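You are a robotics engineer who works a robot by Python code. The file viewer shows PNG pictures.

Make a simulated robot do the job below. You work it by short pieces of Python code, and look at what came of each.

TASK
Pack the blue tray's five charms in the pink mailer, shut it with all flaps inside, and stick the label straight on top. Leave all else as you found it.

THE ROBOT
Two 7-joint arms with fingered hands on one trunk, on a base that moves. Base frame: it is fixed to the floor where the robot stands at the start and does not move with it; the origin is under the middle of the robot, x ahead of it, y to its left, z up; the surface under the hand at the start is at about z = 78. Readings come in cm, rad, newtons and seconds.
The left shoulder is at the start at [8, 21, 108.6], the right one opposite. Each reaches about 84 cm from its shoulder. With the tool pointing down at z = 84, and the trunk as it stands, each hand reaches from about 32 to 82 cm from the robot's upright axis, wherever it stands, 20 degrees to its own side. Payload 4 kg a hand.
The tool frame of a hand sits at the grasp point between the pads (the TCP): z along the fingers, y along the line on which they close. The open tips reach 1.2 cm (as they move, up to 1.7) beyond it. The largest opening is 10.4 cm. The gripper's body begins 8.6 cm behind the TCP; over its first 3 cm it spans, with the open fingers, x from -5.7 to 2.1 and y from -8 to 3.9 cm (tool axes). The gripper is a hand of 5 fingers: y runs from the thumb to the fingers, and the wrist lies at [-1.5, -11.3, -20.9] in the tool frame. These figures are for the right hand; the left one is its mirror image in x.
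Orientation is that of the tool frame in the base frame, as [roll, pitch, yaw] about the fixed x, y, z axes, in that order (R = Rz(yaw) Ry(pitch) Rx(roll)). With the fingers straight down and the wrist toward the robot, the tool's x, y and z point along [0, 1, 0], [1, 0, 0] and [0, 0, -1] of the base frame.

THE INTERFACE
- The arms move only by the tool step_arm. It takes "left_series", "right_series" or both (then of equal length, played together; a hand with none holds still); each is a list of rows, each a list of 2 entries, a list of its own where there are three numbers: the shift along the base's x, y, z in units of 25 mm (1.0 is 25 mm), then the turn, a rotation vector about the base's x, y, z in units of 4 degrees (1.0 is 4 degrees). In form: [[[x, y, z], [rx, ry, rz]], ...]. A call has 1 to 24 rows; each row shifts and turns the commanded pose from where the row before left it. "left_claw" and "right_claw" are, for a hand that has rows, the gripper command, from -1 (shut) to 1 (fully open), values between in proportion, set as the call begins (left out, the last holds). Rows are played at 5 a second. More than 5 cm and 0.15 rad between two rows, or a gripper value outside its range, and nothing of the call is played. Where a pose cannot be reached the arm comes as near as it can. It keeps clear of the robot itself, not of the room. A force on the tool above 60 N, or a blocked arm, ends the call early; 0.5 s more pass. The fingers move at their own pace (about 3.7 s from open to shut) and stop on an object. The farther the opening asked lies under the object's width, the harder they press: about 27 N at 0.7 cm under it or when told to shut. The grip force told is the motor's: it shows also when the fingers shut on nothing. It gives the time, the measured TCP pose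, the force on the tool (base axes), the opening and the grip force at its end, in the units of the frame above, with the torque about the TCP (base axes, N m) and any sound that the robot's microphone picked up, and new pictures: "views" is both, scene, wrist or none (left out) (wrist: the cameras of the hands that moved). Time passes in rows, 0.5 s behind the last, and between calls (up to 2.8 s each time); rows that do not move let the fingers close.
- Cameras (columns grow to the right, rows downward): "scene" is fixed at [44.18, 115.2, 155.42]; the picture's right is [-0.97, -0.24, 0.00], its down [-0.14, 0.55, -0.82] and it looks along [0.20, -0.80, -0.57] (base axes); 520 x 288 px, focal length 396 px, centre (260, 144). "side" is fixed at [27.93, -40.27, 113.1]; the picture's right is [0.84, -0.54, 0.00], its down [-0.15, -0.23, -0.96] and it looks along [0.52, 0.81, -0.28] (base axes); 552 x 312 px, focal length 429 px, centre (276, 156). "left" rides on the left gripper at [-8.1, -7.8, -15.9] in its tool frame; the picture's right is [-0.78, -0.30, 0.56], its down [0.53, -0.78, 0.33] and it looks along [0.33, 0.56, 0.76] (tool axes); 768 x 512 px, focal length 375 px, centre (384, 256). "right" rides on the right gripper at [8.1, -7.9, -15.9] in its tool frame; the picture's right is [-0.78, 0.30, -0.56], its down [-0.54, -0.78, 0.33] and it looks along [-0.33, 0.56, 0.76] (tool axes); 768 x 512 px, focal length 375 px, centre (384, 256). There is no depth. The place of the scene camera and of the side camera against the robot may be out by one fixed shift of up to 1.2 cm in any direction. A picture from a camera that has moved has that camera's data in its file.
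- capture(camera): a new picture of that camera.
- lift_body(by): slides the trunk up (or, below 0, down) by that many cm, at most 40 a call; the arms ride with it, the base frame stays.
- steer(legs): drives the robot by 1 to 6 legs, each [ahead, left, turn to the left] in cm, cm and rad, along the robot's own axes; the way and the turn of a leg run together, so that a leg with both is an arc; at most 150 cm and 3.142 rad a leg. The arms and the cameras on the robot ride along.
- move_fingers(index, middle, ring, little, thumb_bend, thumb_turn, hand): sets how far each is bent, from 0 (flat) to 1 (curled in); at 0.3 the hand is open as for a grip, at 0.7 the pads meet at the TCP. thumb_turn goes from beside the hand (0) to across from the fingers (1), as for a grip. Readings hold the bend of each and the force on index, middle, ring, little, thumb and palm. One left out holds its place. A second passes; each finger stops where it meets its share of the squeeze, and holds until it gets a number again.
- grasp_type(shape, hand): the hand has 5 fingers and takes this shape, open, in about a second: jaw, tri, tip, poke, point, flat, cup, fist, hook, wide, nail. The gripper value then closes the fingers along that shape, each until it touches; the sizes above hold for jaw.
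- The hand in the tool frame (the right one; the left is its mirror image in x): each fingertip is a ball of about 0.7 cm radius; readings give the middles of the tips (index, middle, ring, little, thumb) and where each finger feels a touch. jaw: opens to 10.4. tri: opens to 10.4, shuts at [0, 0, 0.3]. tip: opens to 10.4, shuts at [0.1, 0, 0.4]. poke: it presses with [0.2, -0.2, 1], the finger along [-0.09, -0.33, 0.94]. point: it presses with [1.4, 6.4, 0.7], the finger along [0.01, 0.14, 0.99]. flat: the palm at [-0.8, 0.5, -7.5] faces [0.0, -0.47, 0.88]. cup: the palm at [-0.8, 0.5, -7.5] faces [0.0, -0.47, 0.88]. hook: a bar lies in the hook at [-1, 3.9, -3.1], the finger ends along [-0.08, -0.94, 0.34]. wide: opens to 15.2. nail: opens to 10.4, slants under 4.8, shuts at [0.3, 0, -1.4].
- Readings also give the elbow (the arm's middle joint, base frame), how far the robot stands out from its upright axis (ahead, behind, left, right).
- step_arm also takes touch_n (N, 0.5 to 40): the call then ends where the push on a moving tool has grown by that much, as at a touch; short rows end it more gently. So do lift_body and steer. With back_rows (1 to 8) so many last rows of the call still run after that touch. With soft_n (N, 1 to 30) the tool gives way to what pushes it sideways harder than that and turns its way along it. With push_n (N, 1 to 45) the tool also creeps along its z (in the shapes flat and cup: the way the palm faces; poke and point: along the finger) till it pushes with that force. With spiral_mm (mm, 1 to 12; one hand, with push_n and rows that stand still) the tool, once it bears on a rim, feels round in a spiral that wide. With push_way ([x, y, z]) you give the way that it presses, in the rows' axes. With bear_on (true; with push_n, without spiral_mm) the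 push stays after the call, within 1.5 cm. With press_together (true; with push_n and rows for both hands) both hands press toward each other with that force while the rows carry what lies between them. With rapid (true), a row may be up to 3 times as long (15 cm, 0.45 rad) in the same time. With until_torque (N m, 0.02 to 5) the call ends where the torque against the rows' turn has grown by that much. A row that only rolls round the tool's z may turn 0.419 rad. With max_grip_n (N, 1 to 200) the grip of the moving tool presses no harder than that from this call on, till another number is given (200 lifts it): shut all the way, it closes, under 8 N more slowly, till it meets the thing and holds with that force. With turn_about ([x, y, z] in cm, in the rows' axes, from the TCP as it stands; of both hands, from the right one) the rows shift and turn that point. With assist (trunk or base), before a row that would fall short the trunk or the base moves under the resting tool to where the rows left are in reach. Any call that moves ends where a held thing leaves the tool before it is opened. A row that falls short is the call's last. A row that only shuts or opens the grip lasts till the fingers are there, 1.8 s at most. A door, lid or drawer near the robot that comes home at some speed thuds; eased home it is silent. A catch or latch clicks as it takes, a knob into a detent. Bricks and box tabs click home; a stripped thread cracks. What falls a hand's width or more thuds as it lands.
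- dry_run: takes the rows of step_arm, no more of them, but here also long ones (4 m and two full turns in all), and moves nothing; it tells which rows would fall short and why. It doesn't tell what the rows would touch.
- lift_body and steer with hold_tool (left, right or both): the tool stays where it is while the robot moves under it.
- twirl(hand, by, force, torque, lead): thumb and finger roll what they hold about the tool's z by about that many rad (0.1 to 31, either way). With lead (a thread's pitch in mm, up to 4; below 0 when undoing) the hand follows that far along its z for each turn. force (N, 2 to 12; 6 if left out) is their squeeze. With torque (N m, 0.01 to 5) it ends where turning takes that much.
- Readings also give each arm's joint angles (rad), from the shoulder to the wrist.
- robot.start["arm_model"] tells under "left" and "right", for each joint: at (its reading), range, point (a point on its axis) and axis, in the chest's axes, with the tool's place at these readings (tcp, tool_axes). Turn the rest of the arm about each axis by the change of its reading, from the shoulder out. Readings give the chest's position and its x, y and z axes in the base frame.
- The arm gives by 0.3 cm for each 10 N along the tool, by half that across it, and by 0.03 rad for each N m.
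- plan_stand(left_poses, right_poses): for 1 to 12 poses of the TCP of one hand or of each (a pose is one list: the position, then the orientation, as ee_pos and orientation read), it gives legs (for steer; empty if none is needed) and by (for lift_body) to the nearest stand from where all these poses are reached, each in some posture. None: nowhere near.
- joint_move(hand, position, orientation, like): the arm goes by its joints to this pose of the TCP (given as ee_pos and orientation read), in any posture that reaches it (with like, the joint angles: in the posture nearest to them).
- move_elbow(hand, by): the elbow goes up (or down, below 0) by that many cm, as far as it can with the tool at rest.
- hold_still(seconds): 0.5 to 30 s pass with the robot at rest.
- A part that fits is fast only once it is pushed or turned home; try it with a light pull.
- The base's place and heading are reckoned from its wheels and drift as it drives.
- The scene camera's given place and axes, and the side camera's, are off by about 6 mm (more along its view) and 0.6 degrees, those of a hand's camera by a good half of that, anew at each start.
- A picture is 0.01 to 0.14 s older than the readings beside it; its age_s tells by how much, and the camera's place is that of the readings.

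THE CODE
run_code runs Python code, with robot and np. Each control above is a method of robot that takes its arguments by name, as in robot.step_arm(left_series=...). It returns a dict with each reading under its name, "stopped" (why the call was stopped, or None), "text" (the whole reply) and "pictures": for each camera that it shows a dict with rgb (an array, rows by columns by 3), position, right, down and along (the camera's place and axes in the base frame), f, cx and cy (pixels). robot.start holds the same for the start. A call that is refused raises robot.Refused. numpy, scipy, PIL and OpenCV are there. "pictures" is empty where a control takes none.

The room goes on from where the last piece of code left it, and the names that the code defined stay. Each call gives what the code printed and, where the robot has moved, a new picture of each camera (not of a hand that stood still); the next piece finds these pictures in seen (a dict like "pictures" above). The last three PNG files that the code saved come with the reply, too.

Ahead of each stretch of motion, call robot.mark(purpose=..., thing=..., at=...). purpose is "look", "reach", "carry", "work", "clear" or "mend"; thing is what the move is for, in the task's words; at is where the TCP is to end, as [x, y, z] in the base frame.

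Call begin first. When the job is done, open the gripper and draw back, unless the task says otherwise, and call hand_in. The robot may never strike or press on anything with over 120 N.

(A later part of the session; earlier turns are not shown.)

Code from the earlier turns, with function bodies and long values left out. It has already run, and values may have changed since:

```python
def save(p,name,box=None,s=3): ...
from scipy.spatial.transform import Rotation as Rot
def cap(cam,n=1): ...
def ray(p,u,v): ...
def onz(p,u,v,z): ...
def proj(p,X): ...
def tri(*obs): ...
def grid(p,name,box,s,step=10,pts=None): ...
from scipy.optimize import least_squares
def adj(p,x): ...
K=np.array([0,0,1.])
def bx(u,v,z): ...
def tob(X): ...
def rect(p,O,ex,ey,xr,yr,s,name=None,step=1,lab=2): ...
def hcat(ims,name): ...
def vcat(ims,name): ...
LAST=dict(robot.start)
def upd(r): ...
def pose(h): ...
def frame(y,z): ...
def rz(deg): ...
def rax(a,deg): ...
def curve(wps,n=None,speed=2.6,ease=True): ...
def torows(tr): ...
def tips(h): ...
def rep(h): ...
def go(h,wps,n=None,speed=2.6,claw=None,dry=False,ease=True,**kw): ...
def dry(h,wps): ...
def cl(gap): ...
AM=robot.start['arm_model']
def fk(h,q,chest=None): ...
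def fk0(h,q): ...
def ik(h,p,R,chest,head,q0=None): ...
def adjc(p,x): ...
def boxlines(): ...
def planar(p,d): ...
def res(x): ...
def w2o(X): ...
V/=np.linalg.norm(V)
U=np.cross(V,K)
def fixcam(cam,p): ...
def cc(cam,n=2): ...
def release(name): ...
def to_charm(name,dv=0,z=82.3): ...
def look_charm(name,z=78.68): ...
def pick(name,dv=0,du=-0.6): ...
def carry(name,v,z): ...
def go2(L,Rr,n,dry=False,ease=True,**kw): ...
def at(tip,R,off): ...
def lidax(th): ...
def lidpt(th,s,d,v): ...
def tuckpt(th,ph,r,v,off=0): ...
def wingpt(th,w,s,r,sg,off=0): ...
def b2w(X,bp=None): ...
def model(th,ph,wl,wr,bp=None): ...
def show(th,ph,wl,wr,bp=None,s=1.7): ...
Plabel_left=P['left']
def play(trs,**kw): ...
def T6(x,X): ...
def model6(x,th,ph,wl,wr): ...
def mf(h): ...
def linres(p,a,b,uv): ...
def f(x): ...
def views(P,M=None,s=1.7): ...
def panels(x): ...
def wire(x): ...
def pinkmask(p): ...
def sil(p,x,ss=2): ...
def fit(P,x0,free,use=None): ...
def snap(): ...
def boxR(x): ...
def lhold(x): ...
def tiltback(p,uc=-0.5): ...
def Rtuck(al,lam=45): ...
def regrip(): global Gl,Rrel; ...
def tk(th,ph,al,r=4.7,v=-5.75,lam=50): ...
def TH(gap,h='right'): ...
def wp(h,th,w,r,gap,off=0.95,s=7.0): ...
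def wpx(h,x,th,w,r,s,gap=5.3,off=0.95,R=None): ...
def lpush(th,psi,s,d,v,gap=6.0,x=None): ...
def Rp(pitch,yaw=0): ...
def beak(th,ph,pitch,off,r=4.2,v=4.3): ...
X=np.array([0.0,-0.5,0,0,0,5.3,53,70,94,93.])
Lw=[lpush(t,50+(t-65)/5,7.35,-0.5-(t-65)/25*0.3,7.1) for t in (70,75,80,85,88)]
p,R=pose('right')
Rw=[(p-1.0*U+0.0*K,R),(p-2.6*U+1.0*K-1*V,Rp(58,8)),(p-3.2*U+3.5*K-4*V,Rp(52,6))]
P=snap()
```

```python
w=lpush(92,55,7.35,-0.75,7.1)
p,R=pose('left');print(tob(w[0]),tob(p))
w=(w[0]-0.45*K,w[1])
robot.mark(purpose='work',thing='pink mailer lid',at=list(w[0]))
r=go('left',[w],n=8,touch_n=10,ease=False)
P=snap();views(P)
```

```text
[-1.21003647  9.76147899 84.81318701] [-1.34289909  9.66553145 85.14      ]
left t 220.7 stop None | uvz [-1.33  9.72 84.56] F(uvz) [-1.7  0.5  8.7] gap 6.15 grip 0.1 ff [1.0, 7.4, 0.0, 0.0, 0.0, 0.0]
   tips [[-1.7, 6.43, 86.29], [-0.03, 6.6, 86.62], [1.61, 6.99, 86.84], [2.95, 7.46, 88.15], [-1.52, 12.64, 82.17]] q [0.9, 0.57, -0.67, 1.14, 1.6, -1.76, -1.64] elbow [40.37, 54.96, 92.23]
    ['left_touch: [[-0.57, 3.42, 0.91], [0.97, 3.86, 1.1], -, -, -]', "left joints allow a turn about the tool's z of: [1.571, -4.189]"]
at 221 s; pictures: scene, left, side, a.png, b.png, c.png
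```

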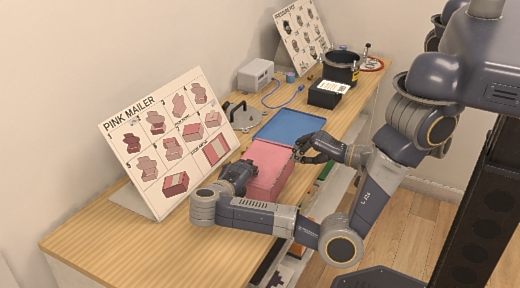

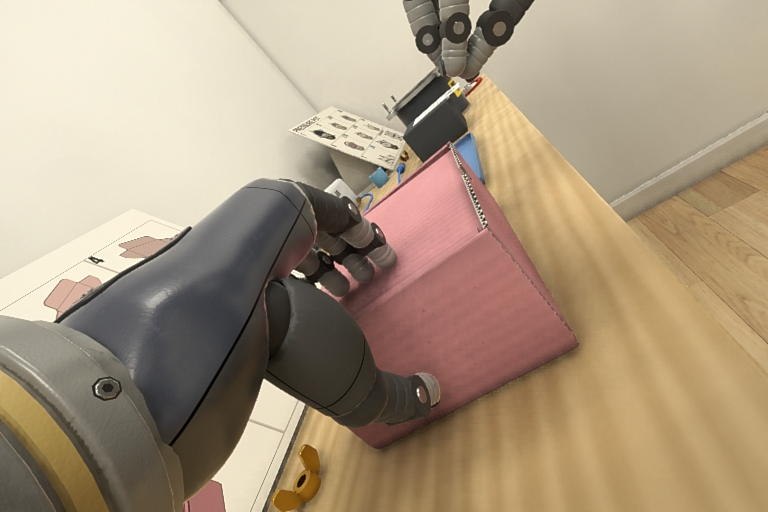

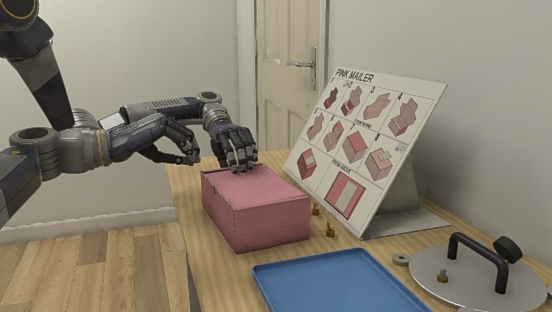

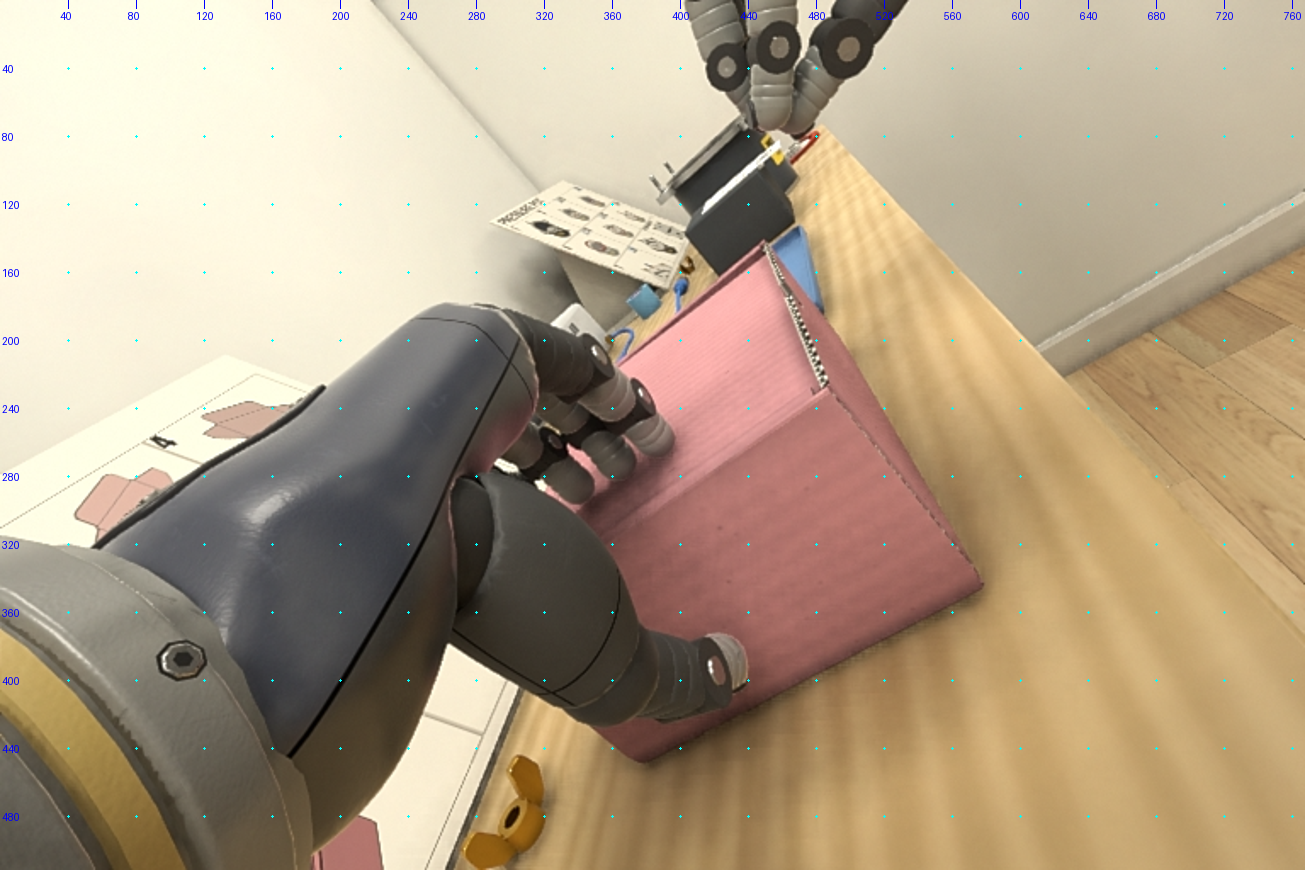

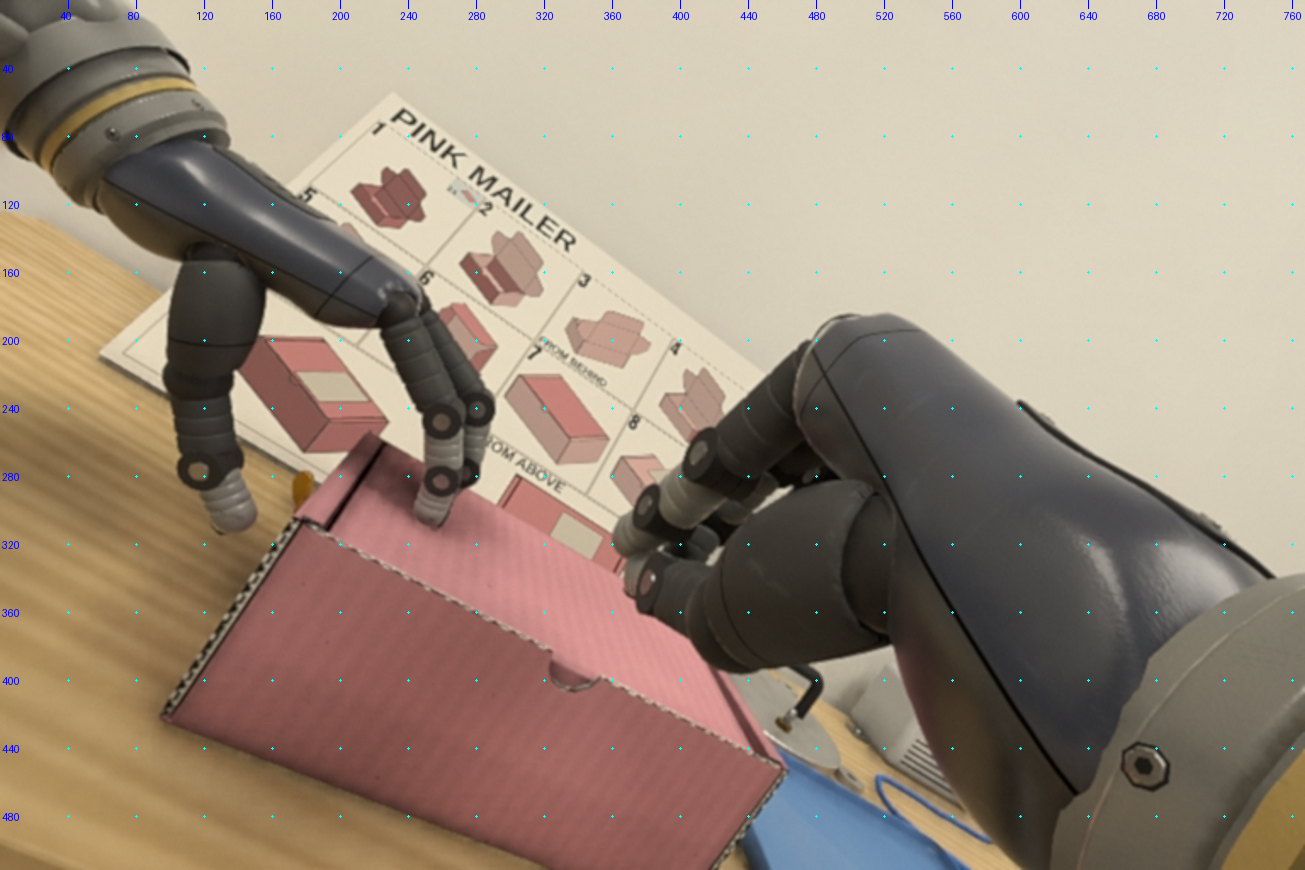

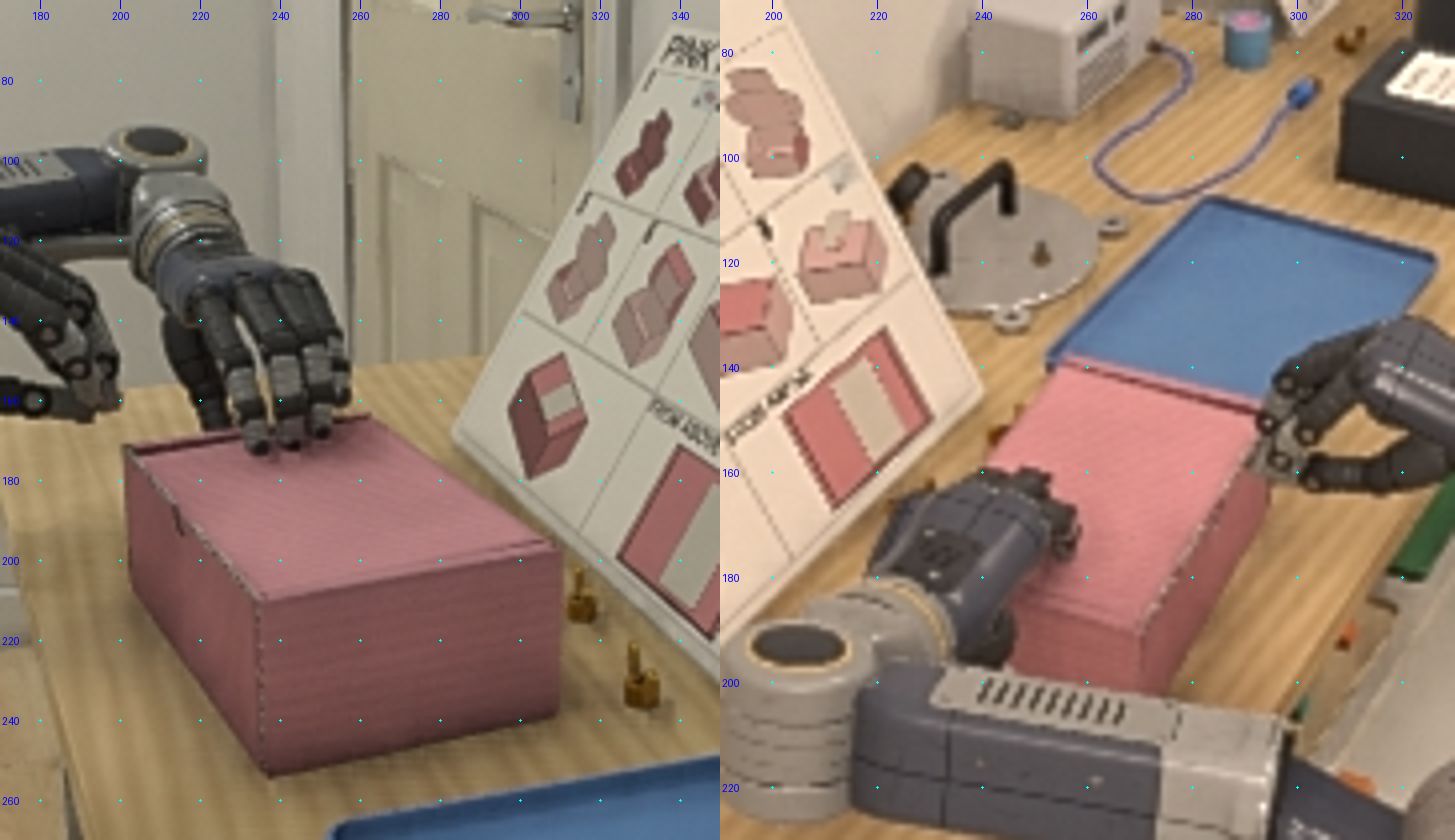

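```python
Pc=P
S=cc('scene',6);Lc=cc('left',4)
lab=[bx(*c,85) for c in [(4.9,-55.5),(5,-63),(-7,-63.6),(-6.8,-55.5),(4.9,-55.5)]]
grid(S,'a.png',(295,40,395,120),11,5,pts=[lab])
grid(Lc,'b.png',(390,65,490,165),9,5,pts=[lab])
c=proj(Plabel_left,np.array([bx(0,-58,84)]))[0].astype(int);print(c,tob(Plabel_left['position']),tob(Lc['position']))
grid(Plabel_left,'c.png',(int(c[0]-55),int(c[1]-45),int(c[0]+55),int(c[1]+45)),10,5,pts=[lab])
```

```text
[558 385] [-10.8321733   22.18933084 105.53216929] [-10.84231378  24.8347774   92.70676136]
at 221 s; pictures: a.png, b.png, c.png
```

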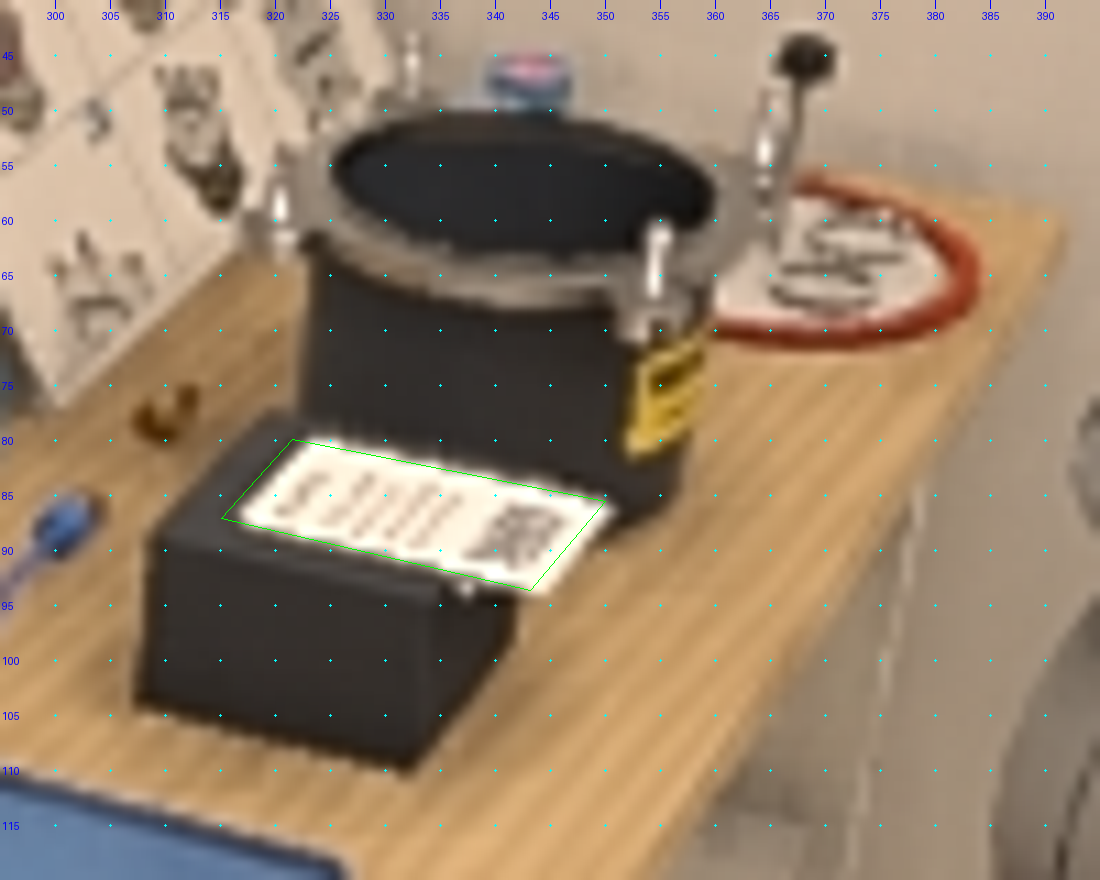

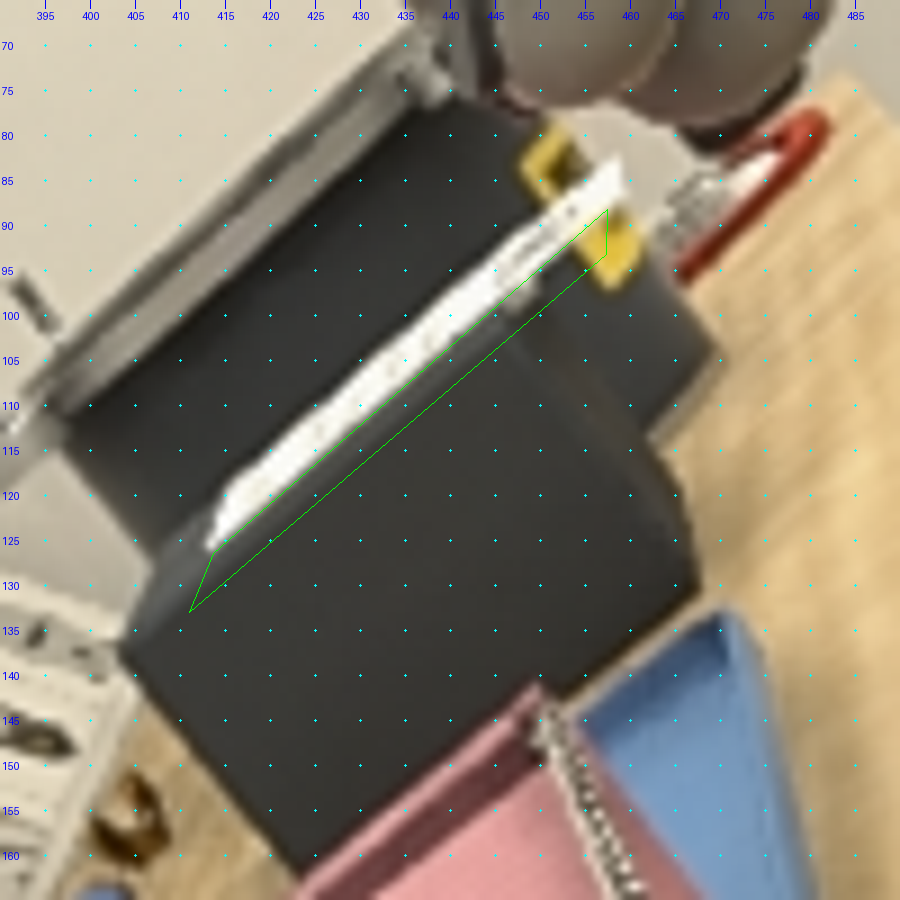

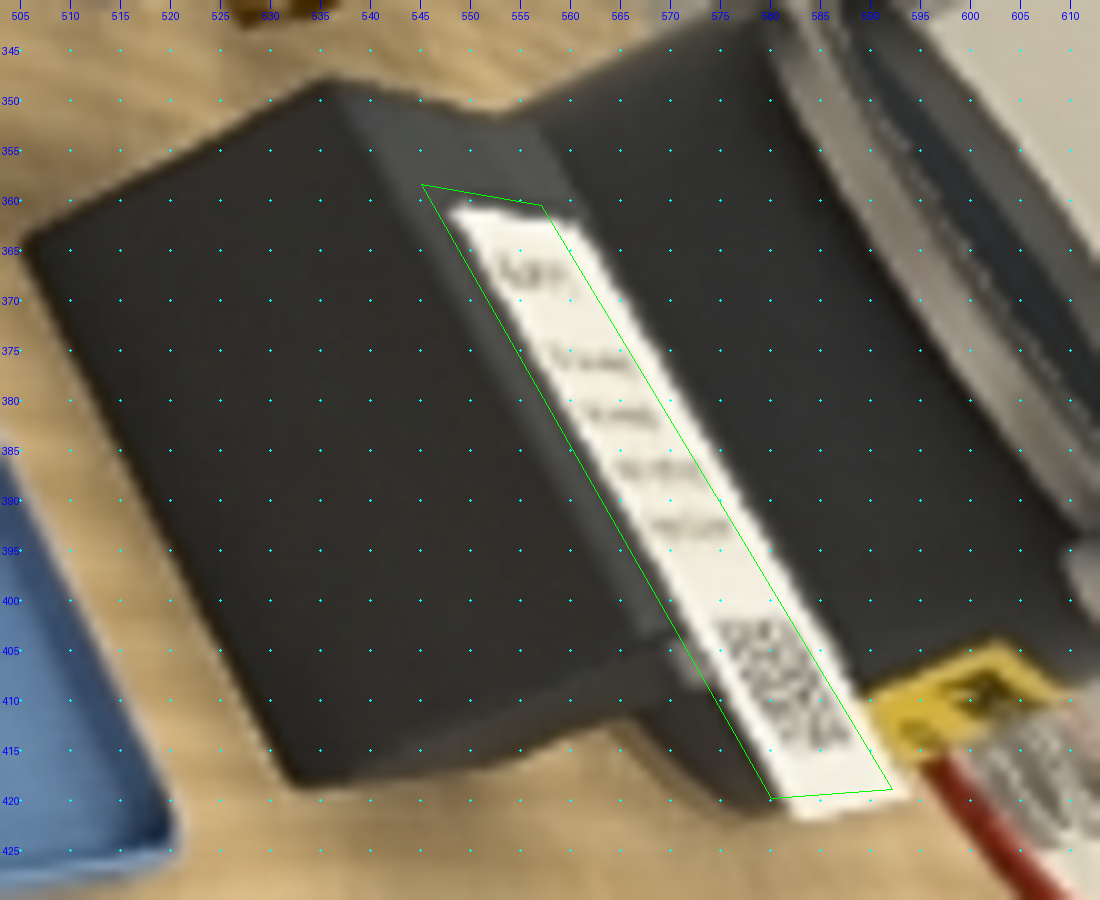

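```python
obs=[((316.3,86.7),(413,126),(547.7,360.5)),((323,79.8),(415.5,119.3),(560.3,362.2)),((351,86),(458.5,82.3),(594,419.7)),((344.3,94.2),(459.3,86.7),(582.5,422))]
for a,b,c in obs:
    x,e=tri((S,*a),(Lc,*b),(Plabel_left,*c));x2,e2=tri((S,*a),(Lc,*b));print(tob(x).round(2),e,tob(x2).round(2),e2)
for pit in (70,80,88):
    print('pitch',pit)
    dry('right',[(bx(-14,-25,93),Rp(60,0)),(bx(-15,-55,90),Rp(pit-5,0)),(bx(-6.3,-59.5,85.8),Rp(pit,0)),(bx(-8,-59.5,91),Rp(pit,0)),(bx(-7,-30,93),Rp(pit,2)),(bx(-5,-3,92),Rp(pit,5)),(bx(-5,-3,88.3),Rp(min(pit,78),5))])
print({k:LAST[k] for k in LAST if 'chest' in k or 'base' in k or 'stand' in k})
```

```text
[  3.83 -54.11  85.86] [0.21, 0.38, 0.34] [  3.67 -53.96  86.04] [0.25, 0.25]
[  3.8  -61.24  85.99] [0.1, 0.36, 0.36] [  3.57 -61.01  86.15] [0.19, 0.19]
[ -7.67 -61.86  85.78] [0.15, 0.28, 0.4] [ -7.91 -61.5   85.96] [0.0, 0.0]
[ -7.61 -53.73  85.76] [0.08, 0.24, 0.32] [ -7.81 -53.46  85.9 ] [0.05, 0.05]
pitch 70
right hand would fall short: row 2, 3, 4, 5 (row 2: joint 2, 7 at its end (1 is at the shoulder); short by 12.8 cm and 0.035 rad; another posture of the arm reaches the last pose; with assist the robot looks for a place from which the rows are in reach)
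right fingertips at the last pose, as now bent (base frame): [[59.7, 23.9, 88.3], [59.3, 22.1, 88.4], [58.8, 20.5, 88.5], [57.4, 19.3, 89.2], [59.0, 23.1, 87.5]]
pitch 80
right hand would fall short: row 2, 3, 4, 5 (row 2: joint 2, 7 at its end (1 is at the shoulder); short by 9.8 cm and 0.07 rad; another posture of the arm reaches the last pose; with assist the robot looks for a place from which the rows are in reach)
right fingertips at the last pose, as now bent (base frame): [[59.7, 23.9, 88.4], [59.3, 22.1, 88.5], [58.7, 20.5, 88.5], [57.3, 19.3, 89.0], [59.1, 23.1, 87.5]]
pitch 88
right hand would fall short: row 2, 3, 4, 5 (row 2: joint 2, 7 at its end (1 is at the shoulder); short by 6.6 cm and 0.07 rad; another posture of the arm reaches the last pose; with assist the robot looks for a place from which the rows are in reach)
right fingertips at the last pose, as now bent (base frame): [[59.7, 23.9, 88.4], [59.3, 22.1, 88.5], [58.7, 20.5, 88.5], [57.3, 19.3, 89.0], [59.1, 23.1, 87.5]]
{'stands out': [51.8, 27.0, 46.4, 29.9], 'chest position': [16.25, 27.26, 118.67], 'chest axes': [[0.9664, -0.2572, -0.0004], [0.2572, 0.9664, -0.0008], [0.0006, 0.0007, 1.0]]}
at 221 s; pictures: scene, side
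```

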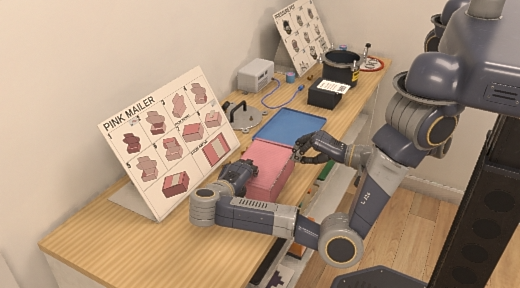

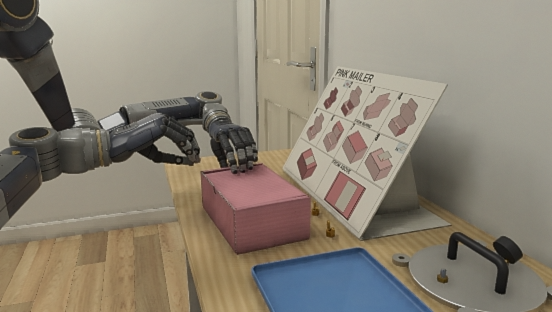

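```python
am=robot.start['arm_model'];print(am['right']);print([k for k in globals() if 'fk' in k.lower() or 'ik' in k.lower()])
print(tob(np.array(LAST['right_elbow'])),tob(np.array(LAST['chest position'])))
```

```text
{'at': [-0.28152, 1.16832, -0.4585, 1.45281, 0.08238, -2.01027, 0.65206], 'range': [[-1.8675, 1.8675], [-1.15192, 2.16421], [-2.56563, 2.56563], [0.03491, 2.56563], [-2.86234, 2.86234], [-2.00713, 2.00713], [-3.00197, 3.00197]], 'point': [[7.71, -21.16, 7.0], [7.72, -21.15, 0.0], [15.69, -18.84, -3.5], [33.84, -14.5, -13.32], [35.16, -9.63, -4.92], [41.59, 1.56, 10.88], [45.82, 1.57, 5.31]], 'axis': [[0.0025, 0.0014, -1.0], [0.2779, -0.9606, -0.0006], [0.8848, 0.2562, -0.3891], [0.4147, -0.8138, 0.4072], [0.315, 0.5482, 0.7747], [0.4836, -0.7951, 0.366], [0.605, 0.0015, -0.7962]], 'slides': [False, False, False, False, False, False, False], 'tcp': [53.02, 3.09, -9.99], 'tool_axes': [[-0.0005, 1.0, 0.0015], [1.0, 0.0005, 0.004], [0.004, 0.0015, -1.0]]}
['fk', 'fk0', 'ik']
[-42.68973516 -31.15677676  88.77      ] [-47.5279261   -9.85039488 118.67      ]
at 221 s; pictures: none, as the robot has not moved
```

```python
ch=np.array(LAST['chest position']);hd=np.arctan2(-0.2572,0.9664)
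def ikel(h,p,R,chest,q3,q0=None):
    Rb=Rot.from_rotvec([0,0,hd]);pl=Rb.inv().apply(p-chest);Rl=(Rb.inv()*R).as_matrix()
    rg=np.array(AM[h]['range'])
    def f(q):
        a,b,_=fk0(h,q);return np.r_[(a-pl),30*Rot.from_matrix(b@Rl.T).as_rotvec(),5*(q[2]-q3)]
    q0=np.array([0,0.5,q3,1.5,-0.5,-1.2,0.5]) if q0 is None else q0
    s=least_squares(f,np.clip(q0,rg[:,0]+.02,rg[:,1]-.02),bounds=(rg[:,0],rg[:,1]),max_nfev=60)
    return s.x,np.linalg.norm(s.fun[:6]),chest+Rb.apply(fk0(h,s.x)[2])
print(tob(fk('right',LAST['right_joint angles'])[2]).round(1))
for nm,(p,R) in dict(pre=(bx(-14,-58,88),Rp(75,0)),pick=(bx(-6.5,-58,86),Rp(80,0)),place=(bx(-5,-3,88.3),Rp(78,5))).items():
  for dz in (0,):
    for q3 in (-2.2,-1.9,-1.6,-1.3,-1.0,-0.7,-0.4,0):
        q,e,pts=ikel('right',p,R,ch+dz*K,q3);print(nm,dz,q.round(2),round(e,2),'el',tob(pts[3]).round(0),'wr',tob(pts[5]).round(0))
```

```text
[[-40.  -31.1 125.7]
 [-40.  -31.1 118.7]
 [-40.6 -30.6 109.7]
 [-42.8 -31.4  88.7]
 [-39.9 -22.7  92.3]
 [-34.1  -3.4  95.7]
 [-27.2  -2.7  95.7]]
pre 0 [ 1.87  1.14 -2.57  1.36 -1.99 -1.37  3.  ] 7.19 el [-49. -57. 108.] wr [-32. -56.  83.]
pre 0 [ 1.87  1.14 -2.57  1.36 -1.99 -1.37  3.  ] 7.19 el [-49. -57. 108.] wr [-32. -56.  83.]
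pre 0 [ 1.87  1.14 -2.57  1.36 -1.99 -1.37  3.  ] 7.19 el [-49. -57. 108.] wr [-32. -56.  83.]
pre 0 [ 1.87  0.07 -0.47  1.22 -1.12  1.55  1.25] 1.02 el [-41. -31.  89.] wr [-36. -60.  82.]
pre 0 [ 1.87  0.06 -0.45  1.24 -1.13  1.56  1.26] 0.65 el [-41. -31.  89.] wr [-37. -60.  82.]
pre 0 [-1.7  -1.15 -0.02  1.06  1.74  2.01  0.1 ] 3.43 el [-36. -59. 108.] wr [-37. -60.  78.]
pre 0 [ 1.84  0.04 -0.4   1.26 -1.16  1.57  1.28] 0.0 el [-40. -30.  89.] wr [-37. -59.  82.]
pre 0 [-1.24 -1.15  0.47  1.21  1.08  1.55  0.12] 1.09 el [-50. -57. 108.] wr [-37. -59.  81.]
pick 0 [ 1.71  1.05 -2.57  1.23 -1.9  -1.47  3.  ] 4.85 el [-45. -57. 105.] wr [-29. -55.  80.]
pick 0 [ 1.71  1.05 -2.57  1.23 -1.9  -1.47  3.  ] 4.85 el [-45. -57. 105.] wr [-29. -55.  80.]
pick 0 [ 1.71  1.05 -2.57  1.23 -1.9  -1.47  3.  ] 4.85 el [-45. -57. 105.] wr [-29. -55.  80.]
pick 0 [ 1.87  0.27 -1.01  0.94 -0.62  1.36  0.88] 1.1 el [-44. -37.  89.] wr [-28. -60.  78.]
pick 0 [ 1.87  0.21 -0.9   1.   -0.74  1.37  0.94] 0.27 el [-43. -35.  89.] wr [-29. -60.  78.]
pick 0 [ 1.75  0.17 -0.7   1.02 -0.83  1.39  0.98] 0.0 el [-42. -34.  89.] wr [-29. -59.  78.]
pick 0 [ 1.52  0.15 -0.4   1.02 -0.91  1.42  1.01] 0.0 el [-41. -34.  89.] wr [-29. -59.  78.]
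pick 0 [ 1.2   0.14  0.    1.02 -1.    1.46  1.04] 0.0 el [-39. -33.  89.] wr [-29. -59.  78.]
place 0 [-0.14  0.78 -2.16  1.26 -1.   -2.01  2.09] 0.07 el [-18. -30.  98.] wr [-28.  -7.  82.]
place 0 [ 0.1   0.48 -1.9   1.26 -1.48 -1.7   1.98] 0.0 el [-26. -34.  92.] wr [-28.  -6.  82.]
place 0 [ 0.61 -0.09 -1.6   1.26 -2.33 -1.17  2.17] 0.0 el [-43. -31.  89.] wr [-28.  -6.  82.]
place 0 [ 0.15  0.03 -1.3   1.26 -2.14 -1.26  2.09] 0.0 el [-40. -33.  89.] wr [-28.  -6.  82.]
place 0 [-0.13  0.01 -1.    1.26 -2.17 -1.25  2.1 ] 0.0 el [-40. -33.  89.] wr [-28.  -6.  82.]
place 0 [-0.42  0.01 -0.7   1.26 -2.17 -1.24  2.1 ] 0.0 el [-40. -33.  89.] wr [-28.  -6.  82.]
place 0 [-0.72  0.01 -0.4   1.26 -2.18 -1.24  2.11] 0.0 el [-41. -33.  89.] wr [-28.  -6.  82.]
place 0 [-1.12  0.01 -0.    1.26 -2.18 -1.24  2.11] 0.0 el [-41. -33.  89.] wr [-28.  -6.  82.]
at 221 s; pictures: none, as the robot has not moved
```

```python
rg=np.array(AM['right']['range']);rng=np.random.default_rng(0)
def allik(h,p,R,chest,N=30):
    out=[];rg=np.array(AM[h]['range'])
    for i in range(N):
        q,e,pts=ik(h,p,R,chest,hd,rng.uniform(rg[:,0]*.8,rg[:,1]*.8))
        if e<0.1 and not any(np.abs(q-o[0]).max()<0.35 for o in out):out.append((q,pts))
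    return out
for nm,(p,R) in dict(pre=(bx(-13,-58,88),Rp(75,0)),pick=(bx(-6.5,-58,86),Rp(78,0)),place=(bx(-5,-3,88.3),Rp(75,5))).items():
  for dz in (0,-10):
    for q,pts in allik('right',p,R,ch+dz*K,16):print(nm,dz,q.round(2),'marg',np.minimum(q-rg[:,0],rg[:,1]-q).min().round(2),'el',tob(pts[3]).round(0),'wr',tob(pts[5]).round(0))
```

```text
pre 0 [-0.89 -0.92  0.89  1.26 -2.7  -1.22 -2.72] marg 0.16 el [-57. -49. 102.] wr [-36. -59.  82.]
pre 0 [ 0.84  0.05  0.63  1.26 -1.21  1.58  1.28] marg 0.43 el [-39. -30.  89.] wr [-36. -59.  82.]
pre 0 [-0.53 -0.45  1.36  1.26 -0.5   1.23  0.98] marg 0.71 el [-52. -36.  92.] wr [-36. -59.  82.]
pre 0 [-0.5  -0.18  1.7   1.26  2.21 -1.41 -1.96] marg 0.6 el [-45. -32.  89.] wr [-36. -59.  82.]
pre 0 [ 0.76  0.06  0.72  1.26  1.92 -1.59 -1.86] marg 0.42 el [-39. -30.  89.] wr [-36. -59.  82.]
pre -10 [-0.41 -0.43  1.43  1.6  -0.7   1.08  1.32] marg 0.72 el [-52. -34.  81.] wr [-36. -59.  82.]
pre -10 [ 0.75  0.04  0.7   1.6  -1.22  1.45  1.59] marg 0.56 el [-39. -30.  79.] wr [-36. -59.  82.]
pre -10 [ 0.68  0.04  0.78  1.6   1.92 -1.45 -1.55] marg 0.55 el [-39. -30.  79.] wr [-36. -59.  82.]
pre -10 [-0.39 -0.18  1.66  1.6   2.13 -1.27 -1.64] marg 0.73 el [-45. -31.  79.] wr [-36. -59.  82.]
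pick 0 [ 0.91  0.13  0.37  1.06 -1.1   1.47  1.09] marg 0.54 el [-38. -32.  89.] wr [-29. -59.  79.]
pick 0 [ 0.62  0.16  0.73  1.06  1.95 -1.52 -2.03] marg 0.49 el [-36. -32.  89.] wr [-29. -59.  79.]
pick 0 [-0.97 -0.47  1.48  1.06 -0.22  1.19  0.73] marg 0.68 el [-49. -41.  92.] wr [-29. -59.  79.]
pick 0 [-1.05 -0.25  1.94  1.06  2.46 -1.29 -2.2 ] marg 0.4 el [-45. -36.  89.] wr [-29. -59.  79.]
pick -10 [ 0.76  0.09  0.49  1.45 -1.15  1.3   1.39] marg 0.7 el [-39. -31.  79.] wr [-29. -59.  79.]
pick -10 [ 0.44  0.11  0.85  1.45  1.95 -1.34 -1.74] marg 0.67 el [-37. -31.  79.] wr [-29. -59.  79.]
pick -10 [-0.84 -0.21  1.84  1.45  2.3  -1.11 -1.88] marg 0.56 el [-45. -34.  79.] wr [-29. -59.  79.]
place 0 [-0.4  -0.01 -0.71  1.31  1.01  1.19 -1.09] marg 0.81 el [-41. -33.  89.] wr [-28.  -7.  83.]
place 0 [-0.55 -0.01 -0.57  1.31 -2.12 -1.2   2.05] marg 0.74 el [-41. -33.  89.] wr [-28.  -7.  83.]
place 0 [ 0.39  0.14 -1.71  1.31 -1.91 -1.33  1.98] marg 0.68 el [-36. -35.  89.] wr [-28.  -6.  83.]
place 0 [ 0.62 -0.3  -1.35  1.31  0.52  0.99 -0.85] marg 0.85 el [-48. -27.  90.] wr [-28.  -7.  83.]
place -10 [ 0.45  0.18 -1.75  1.65 -1.78 -1.22  1.66] marg 0.79 el [-36. -35.  79.] wr [-28.  -6.  83.]
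place -10 [-0.35 -0.02 -0.76  1.65  1.15  1.03 -1.41] marg 0.91 el [-41. -33.  79.] wr [-28.  -7.  83.]
place -10 [ 0.5  -0.26 -1.38  1.65  0.82  0.82 -1.24] marg 0.89 el [-48. -29.  80.] wr [-28.  -7.  83.]
place -10 [-0.58 -0.02 -0.54  1.65 -1.99 -1.03  1.73] marg 0.88 el [-41. -33.  79.] wr [-28.  -7.  83.]
place -10 [-1.75  1.43  2.53  1.65  1.68 -1.32 -2.99] marg 0.01 el [-46.  -2. 106.] wr [-28.  -7.  83.]
at 221 s; pictures: none, as the robot has not moved
```

```python
def dtxt(h,tr): return robot.dry_run(**{h+'_series':torows([pose(h)]+tr)})['text'].split('\n')[0]
for um,zm,pm,ym in [(-8,95,60,0),(-2,95,60,0),(4,95,65,0),(-6,96,80,0),(0,96,80,0),(5,98,80,0),(-4,94,40,-10)]:
    wp=[(bx(um,-30,zm),Rp(pm,ym)),(bx(min(um,-4)-3,-49,92),Rp(75,-3)),(bx(-13,-57.7,88),Rp(75,0))]
    tr=curve([pose('right')]+wp,14)[1:]
    back=[(bx(-6.5,-57.7,86),Rp(78,0)),(bx(-8,-57,91),Rp(78,0)),(bx(um/2-3,-45,95),Rp(78,0)),(bx(um,-30,96),Rp(78,2)),(bx(um/2-3,-15,95),Rp(78,4)),(bx(-5,-3,92),Rp(78,5)),(bx(-5,-3,88.3),Rp(75,5))]
    print(um,zm,pm,ym,dtxt('right',tr+back))
```

```text
-8 95 60 0 right hand would fall short: row 12, 13, 14, 15, 16, 17 (row 12: joint 2, 7 at its end (1 is at the shoulder); short by 3.1 cm and 0.017 rad; another posture of the arm reaches the last pose; with assist the robot looks for a place from which the rows are in reach)
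-2 95 60 0 right hand would fall short: row 12, 13, 14, 15, 16, 17 (row 12: joint 2, 7 at its end (1 is at the shoulder); short by 2.7 cm and 0.017 rad; another posture of the arm reaches the last pose; with assist the robot looks for a place from which the rows are in reach)
4 95 65 0 right hand would fall short: row 12, 13, 14, 15, 16, 17 (row 12: joint 2, 7 at its end (1 is at the shoulder); short by 2.3 cm and 0.017 rad; another posture of the arm reaches the last pose; with assist the robot looks for a place from which the rows are in reach)
-6 96 80 0 right hand would fall short: row 12, 13, 14, 15, 16, 17 (row 12: joint 2, 7 at its end (1 is at the shoulder); short by 2.7 cm and 0.017 rad; another posture of the arm reaches the last pose; with assist the robot looks for a place from which the rows are in reach)
0 96 80 0 right hand would fall short: row 12, 13, 14, 15, 16, 17 (row 12: joint 2, 7 at its end (1 is at the shoulder); short by 2.3 cm and 0.017 rad; another posture of the arm reaches the last pose; with assist the robot looks for a place from which the rows are in reach)
5 98 80 0 right hand would fall short: row 12, 13, 14, 15, 16, 17 (row 12: joint 2, 7 at its end (1 is at the shoulder); short by 2.1 cm and 0.017 rad; another posture of the arm reaches the last pose; with assist the robot looks for a place from which the rows are in reach)
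-4 94 40 -10 every row is in reach
at 221 s; pictures: scene, side
```

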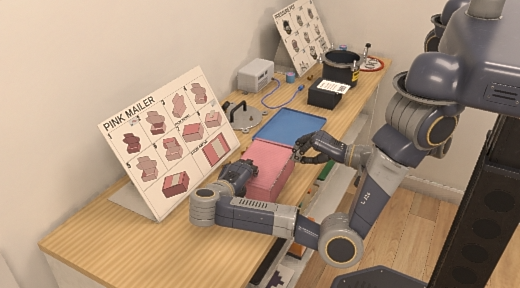

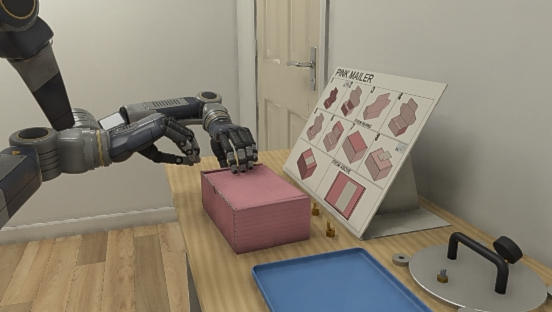

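```python
for um,zm,pm,ym in [(-9,94,50,0),(-9,94,45,0),(-9,94,40,0),(-9,94,35,0),(-6,94,45,-5),(-6,94,40,-5),(-6,94,35,-5),(-9,92,40,0)]:
    wp=[(bx(um,-30,zm),Rp(pm,ym)),(bx(-12,-49,91.5),Rp(62,-1)),(bx(-14,-57.7,88.5),Rp(75,0))]
    tr=curve([pose('right')]+wp,15)[1:]
    back=[(bx(-6.5,-57.7,86),Rp(78,0)),(bx(-8,-57,91),Rp(78,0)),(bx(-7,-45,94),Rp(70,0)),(bx(-6,-30,95),Rp(65,2)),(bx(-5,-15,94),Rp(70,4)),(bx(-5,-3,92),Rp(75,5)),(bx(-5,-3,88.3),Rp(75,5))]
    print(um,zm,pm,ym,dtxt('right',tr+back))
```

```text
-9 94 50 0 right hand would fall short: row 11, 12, 13, 14, 15, 16, 17, 18 (row 11: joint 2, 7 at its end (1 is at the shoulder); short by 1.1 cm and 0.017 rad; another posture of the arm reaches the last pose; with assist the robot looks for a place from which the rows are in reach)
-9 94 45 0 right hand would fall short: row 20 (row 20: the arm would meet the robot's body; short by 3.7 cm and 0.017 rad; another posture of the arm reaches the last pose; with assist the robot looks for a place from which the rows are in reach)
-9 94 40 0 right hand would fall short: row 21 (row 21: the arm would meet the robot's body; short by 11.2 cm and 0.07 rad; another posture of the arm reaches the last pose; with assist the robot looks for a place from which the rows are in reach)
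-9 94 35 0 every row is in reach
-6 94 45 -5 right hand would fall short: row 20 (row 20: the arm would meet the robot's body; short by 1.9 cm and 0.017 rad; another posture of the arm reaches the last pose; with assist the robot looks for a place from which the rows are in reach)
-6 94 40 -5 every row is in reach
-6 94 35 -5 every row is in reach
-9 92 40 0 every row is in reach
at 221 s; pictures: scene, side
```

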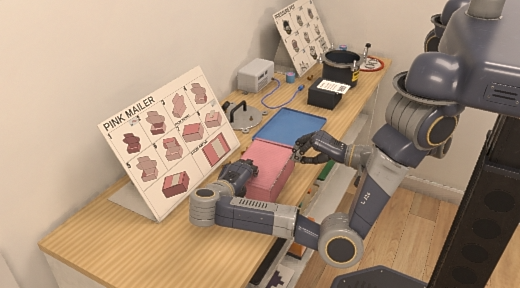

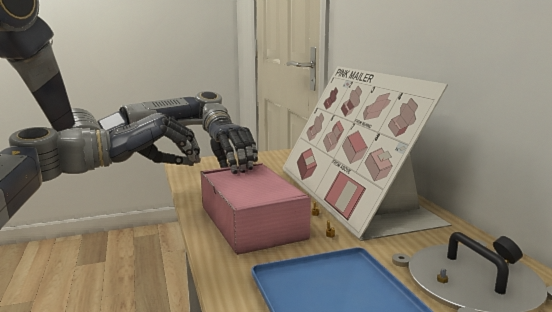

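```python
wp=[(bx(-6,-30,93),Rp(37,-5)),(bx(-12,-49,91),Rp(62,-1)),(bx(-14,-57.7,88),Rp(75,0))]
trR=curve([pose('right')]+wp,24)[1:]
p,R=pose('left')
wl=lpush(90,70,6.0,-7.0,7.6)
trL=curve([pose('left'),(p+2.5*K+0.3*V,R),wl],12)[1:];trL+= [trL[-1]]*12
rows=torows([pose('right')]+trR);print(max(np.linalg.norm(x[0]) for x in rows)*2.5,max(np.linalg.norm(x[1]) for x in rows)*np.radians(4))
a=dtxt('right',trR);b=dtxt('left',trL);print(a,b,tob(wl[0]))
if a.startswith('every') and b.startswith('every'):
    robot.mark(purpose='reach',thing='label',at=list(wp[-1][0]))
    r=play({'left':trL,'right':trR},right_claw=cl(3.5))
    P=snap();views(P)
```

```text
3.2834988832962333 0.07263642233592693
every row is in reach every row is in reach [1.1481530e-02 1.0748116e+01 9.2194624e+01]
left t 227.1 stop None | uvz [9.000e-02 1.078e+01 9.195e+01] F(uvz) [-0.6 -0.1  0.3] gap 5.96 grip 0.0 ff [0.0, 0.1, 0.0, 0.0, 0.1, 0.0]
   tips [[-0.18, 7.13, 92.75], [1.53, 7.3, 92.73], [3.17, 7.59, 93.19], [4.6, 7.7, 94.48], [-0.27, 14.23, 90.45]] q [0.86, 0.76, -0.71, 1.35, 1.52, -1.78, -1.27] elbow [44.38, 57.37, 95.75]
    ["left joints allow a turn about the tool's z of: [1.92, -2.443]", "right joints allow a turn about the tool's z of: [3.491, -4.014]"]
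right t 227.1 stop None | uvz [-13.93 -57.85  87.86] F(uvz) [0.8 0.4 1.2] gap 3.37 grip 0.1 ff [0.0, 0.0, 0.0, 0.0, 0.0, 0.0]
   tips [[-12.91, -57.22, 90.1], [-12.92, -58.87, 89.99], [-13.26, -60.63, 90.21], [-14.36, -62.19, 90.79], [-14.34, -57.86, 85.39]] q [-0.67, -0.76, 1.06, 1.27, 0.04, 1.18, 0.66] elbow [-1.68, -2.27, 97.41]
    ["left joints allow a turn about the tool's z of: [1.92, -2.443]", "right joints allow a turn about the tool's z of: [3.491, -4.014]"]
at 227 s; pictures: scene, right, left, side, a.png, b.png, c.png
```

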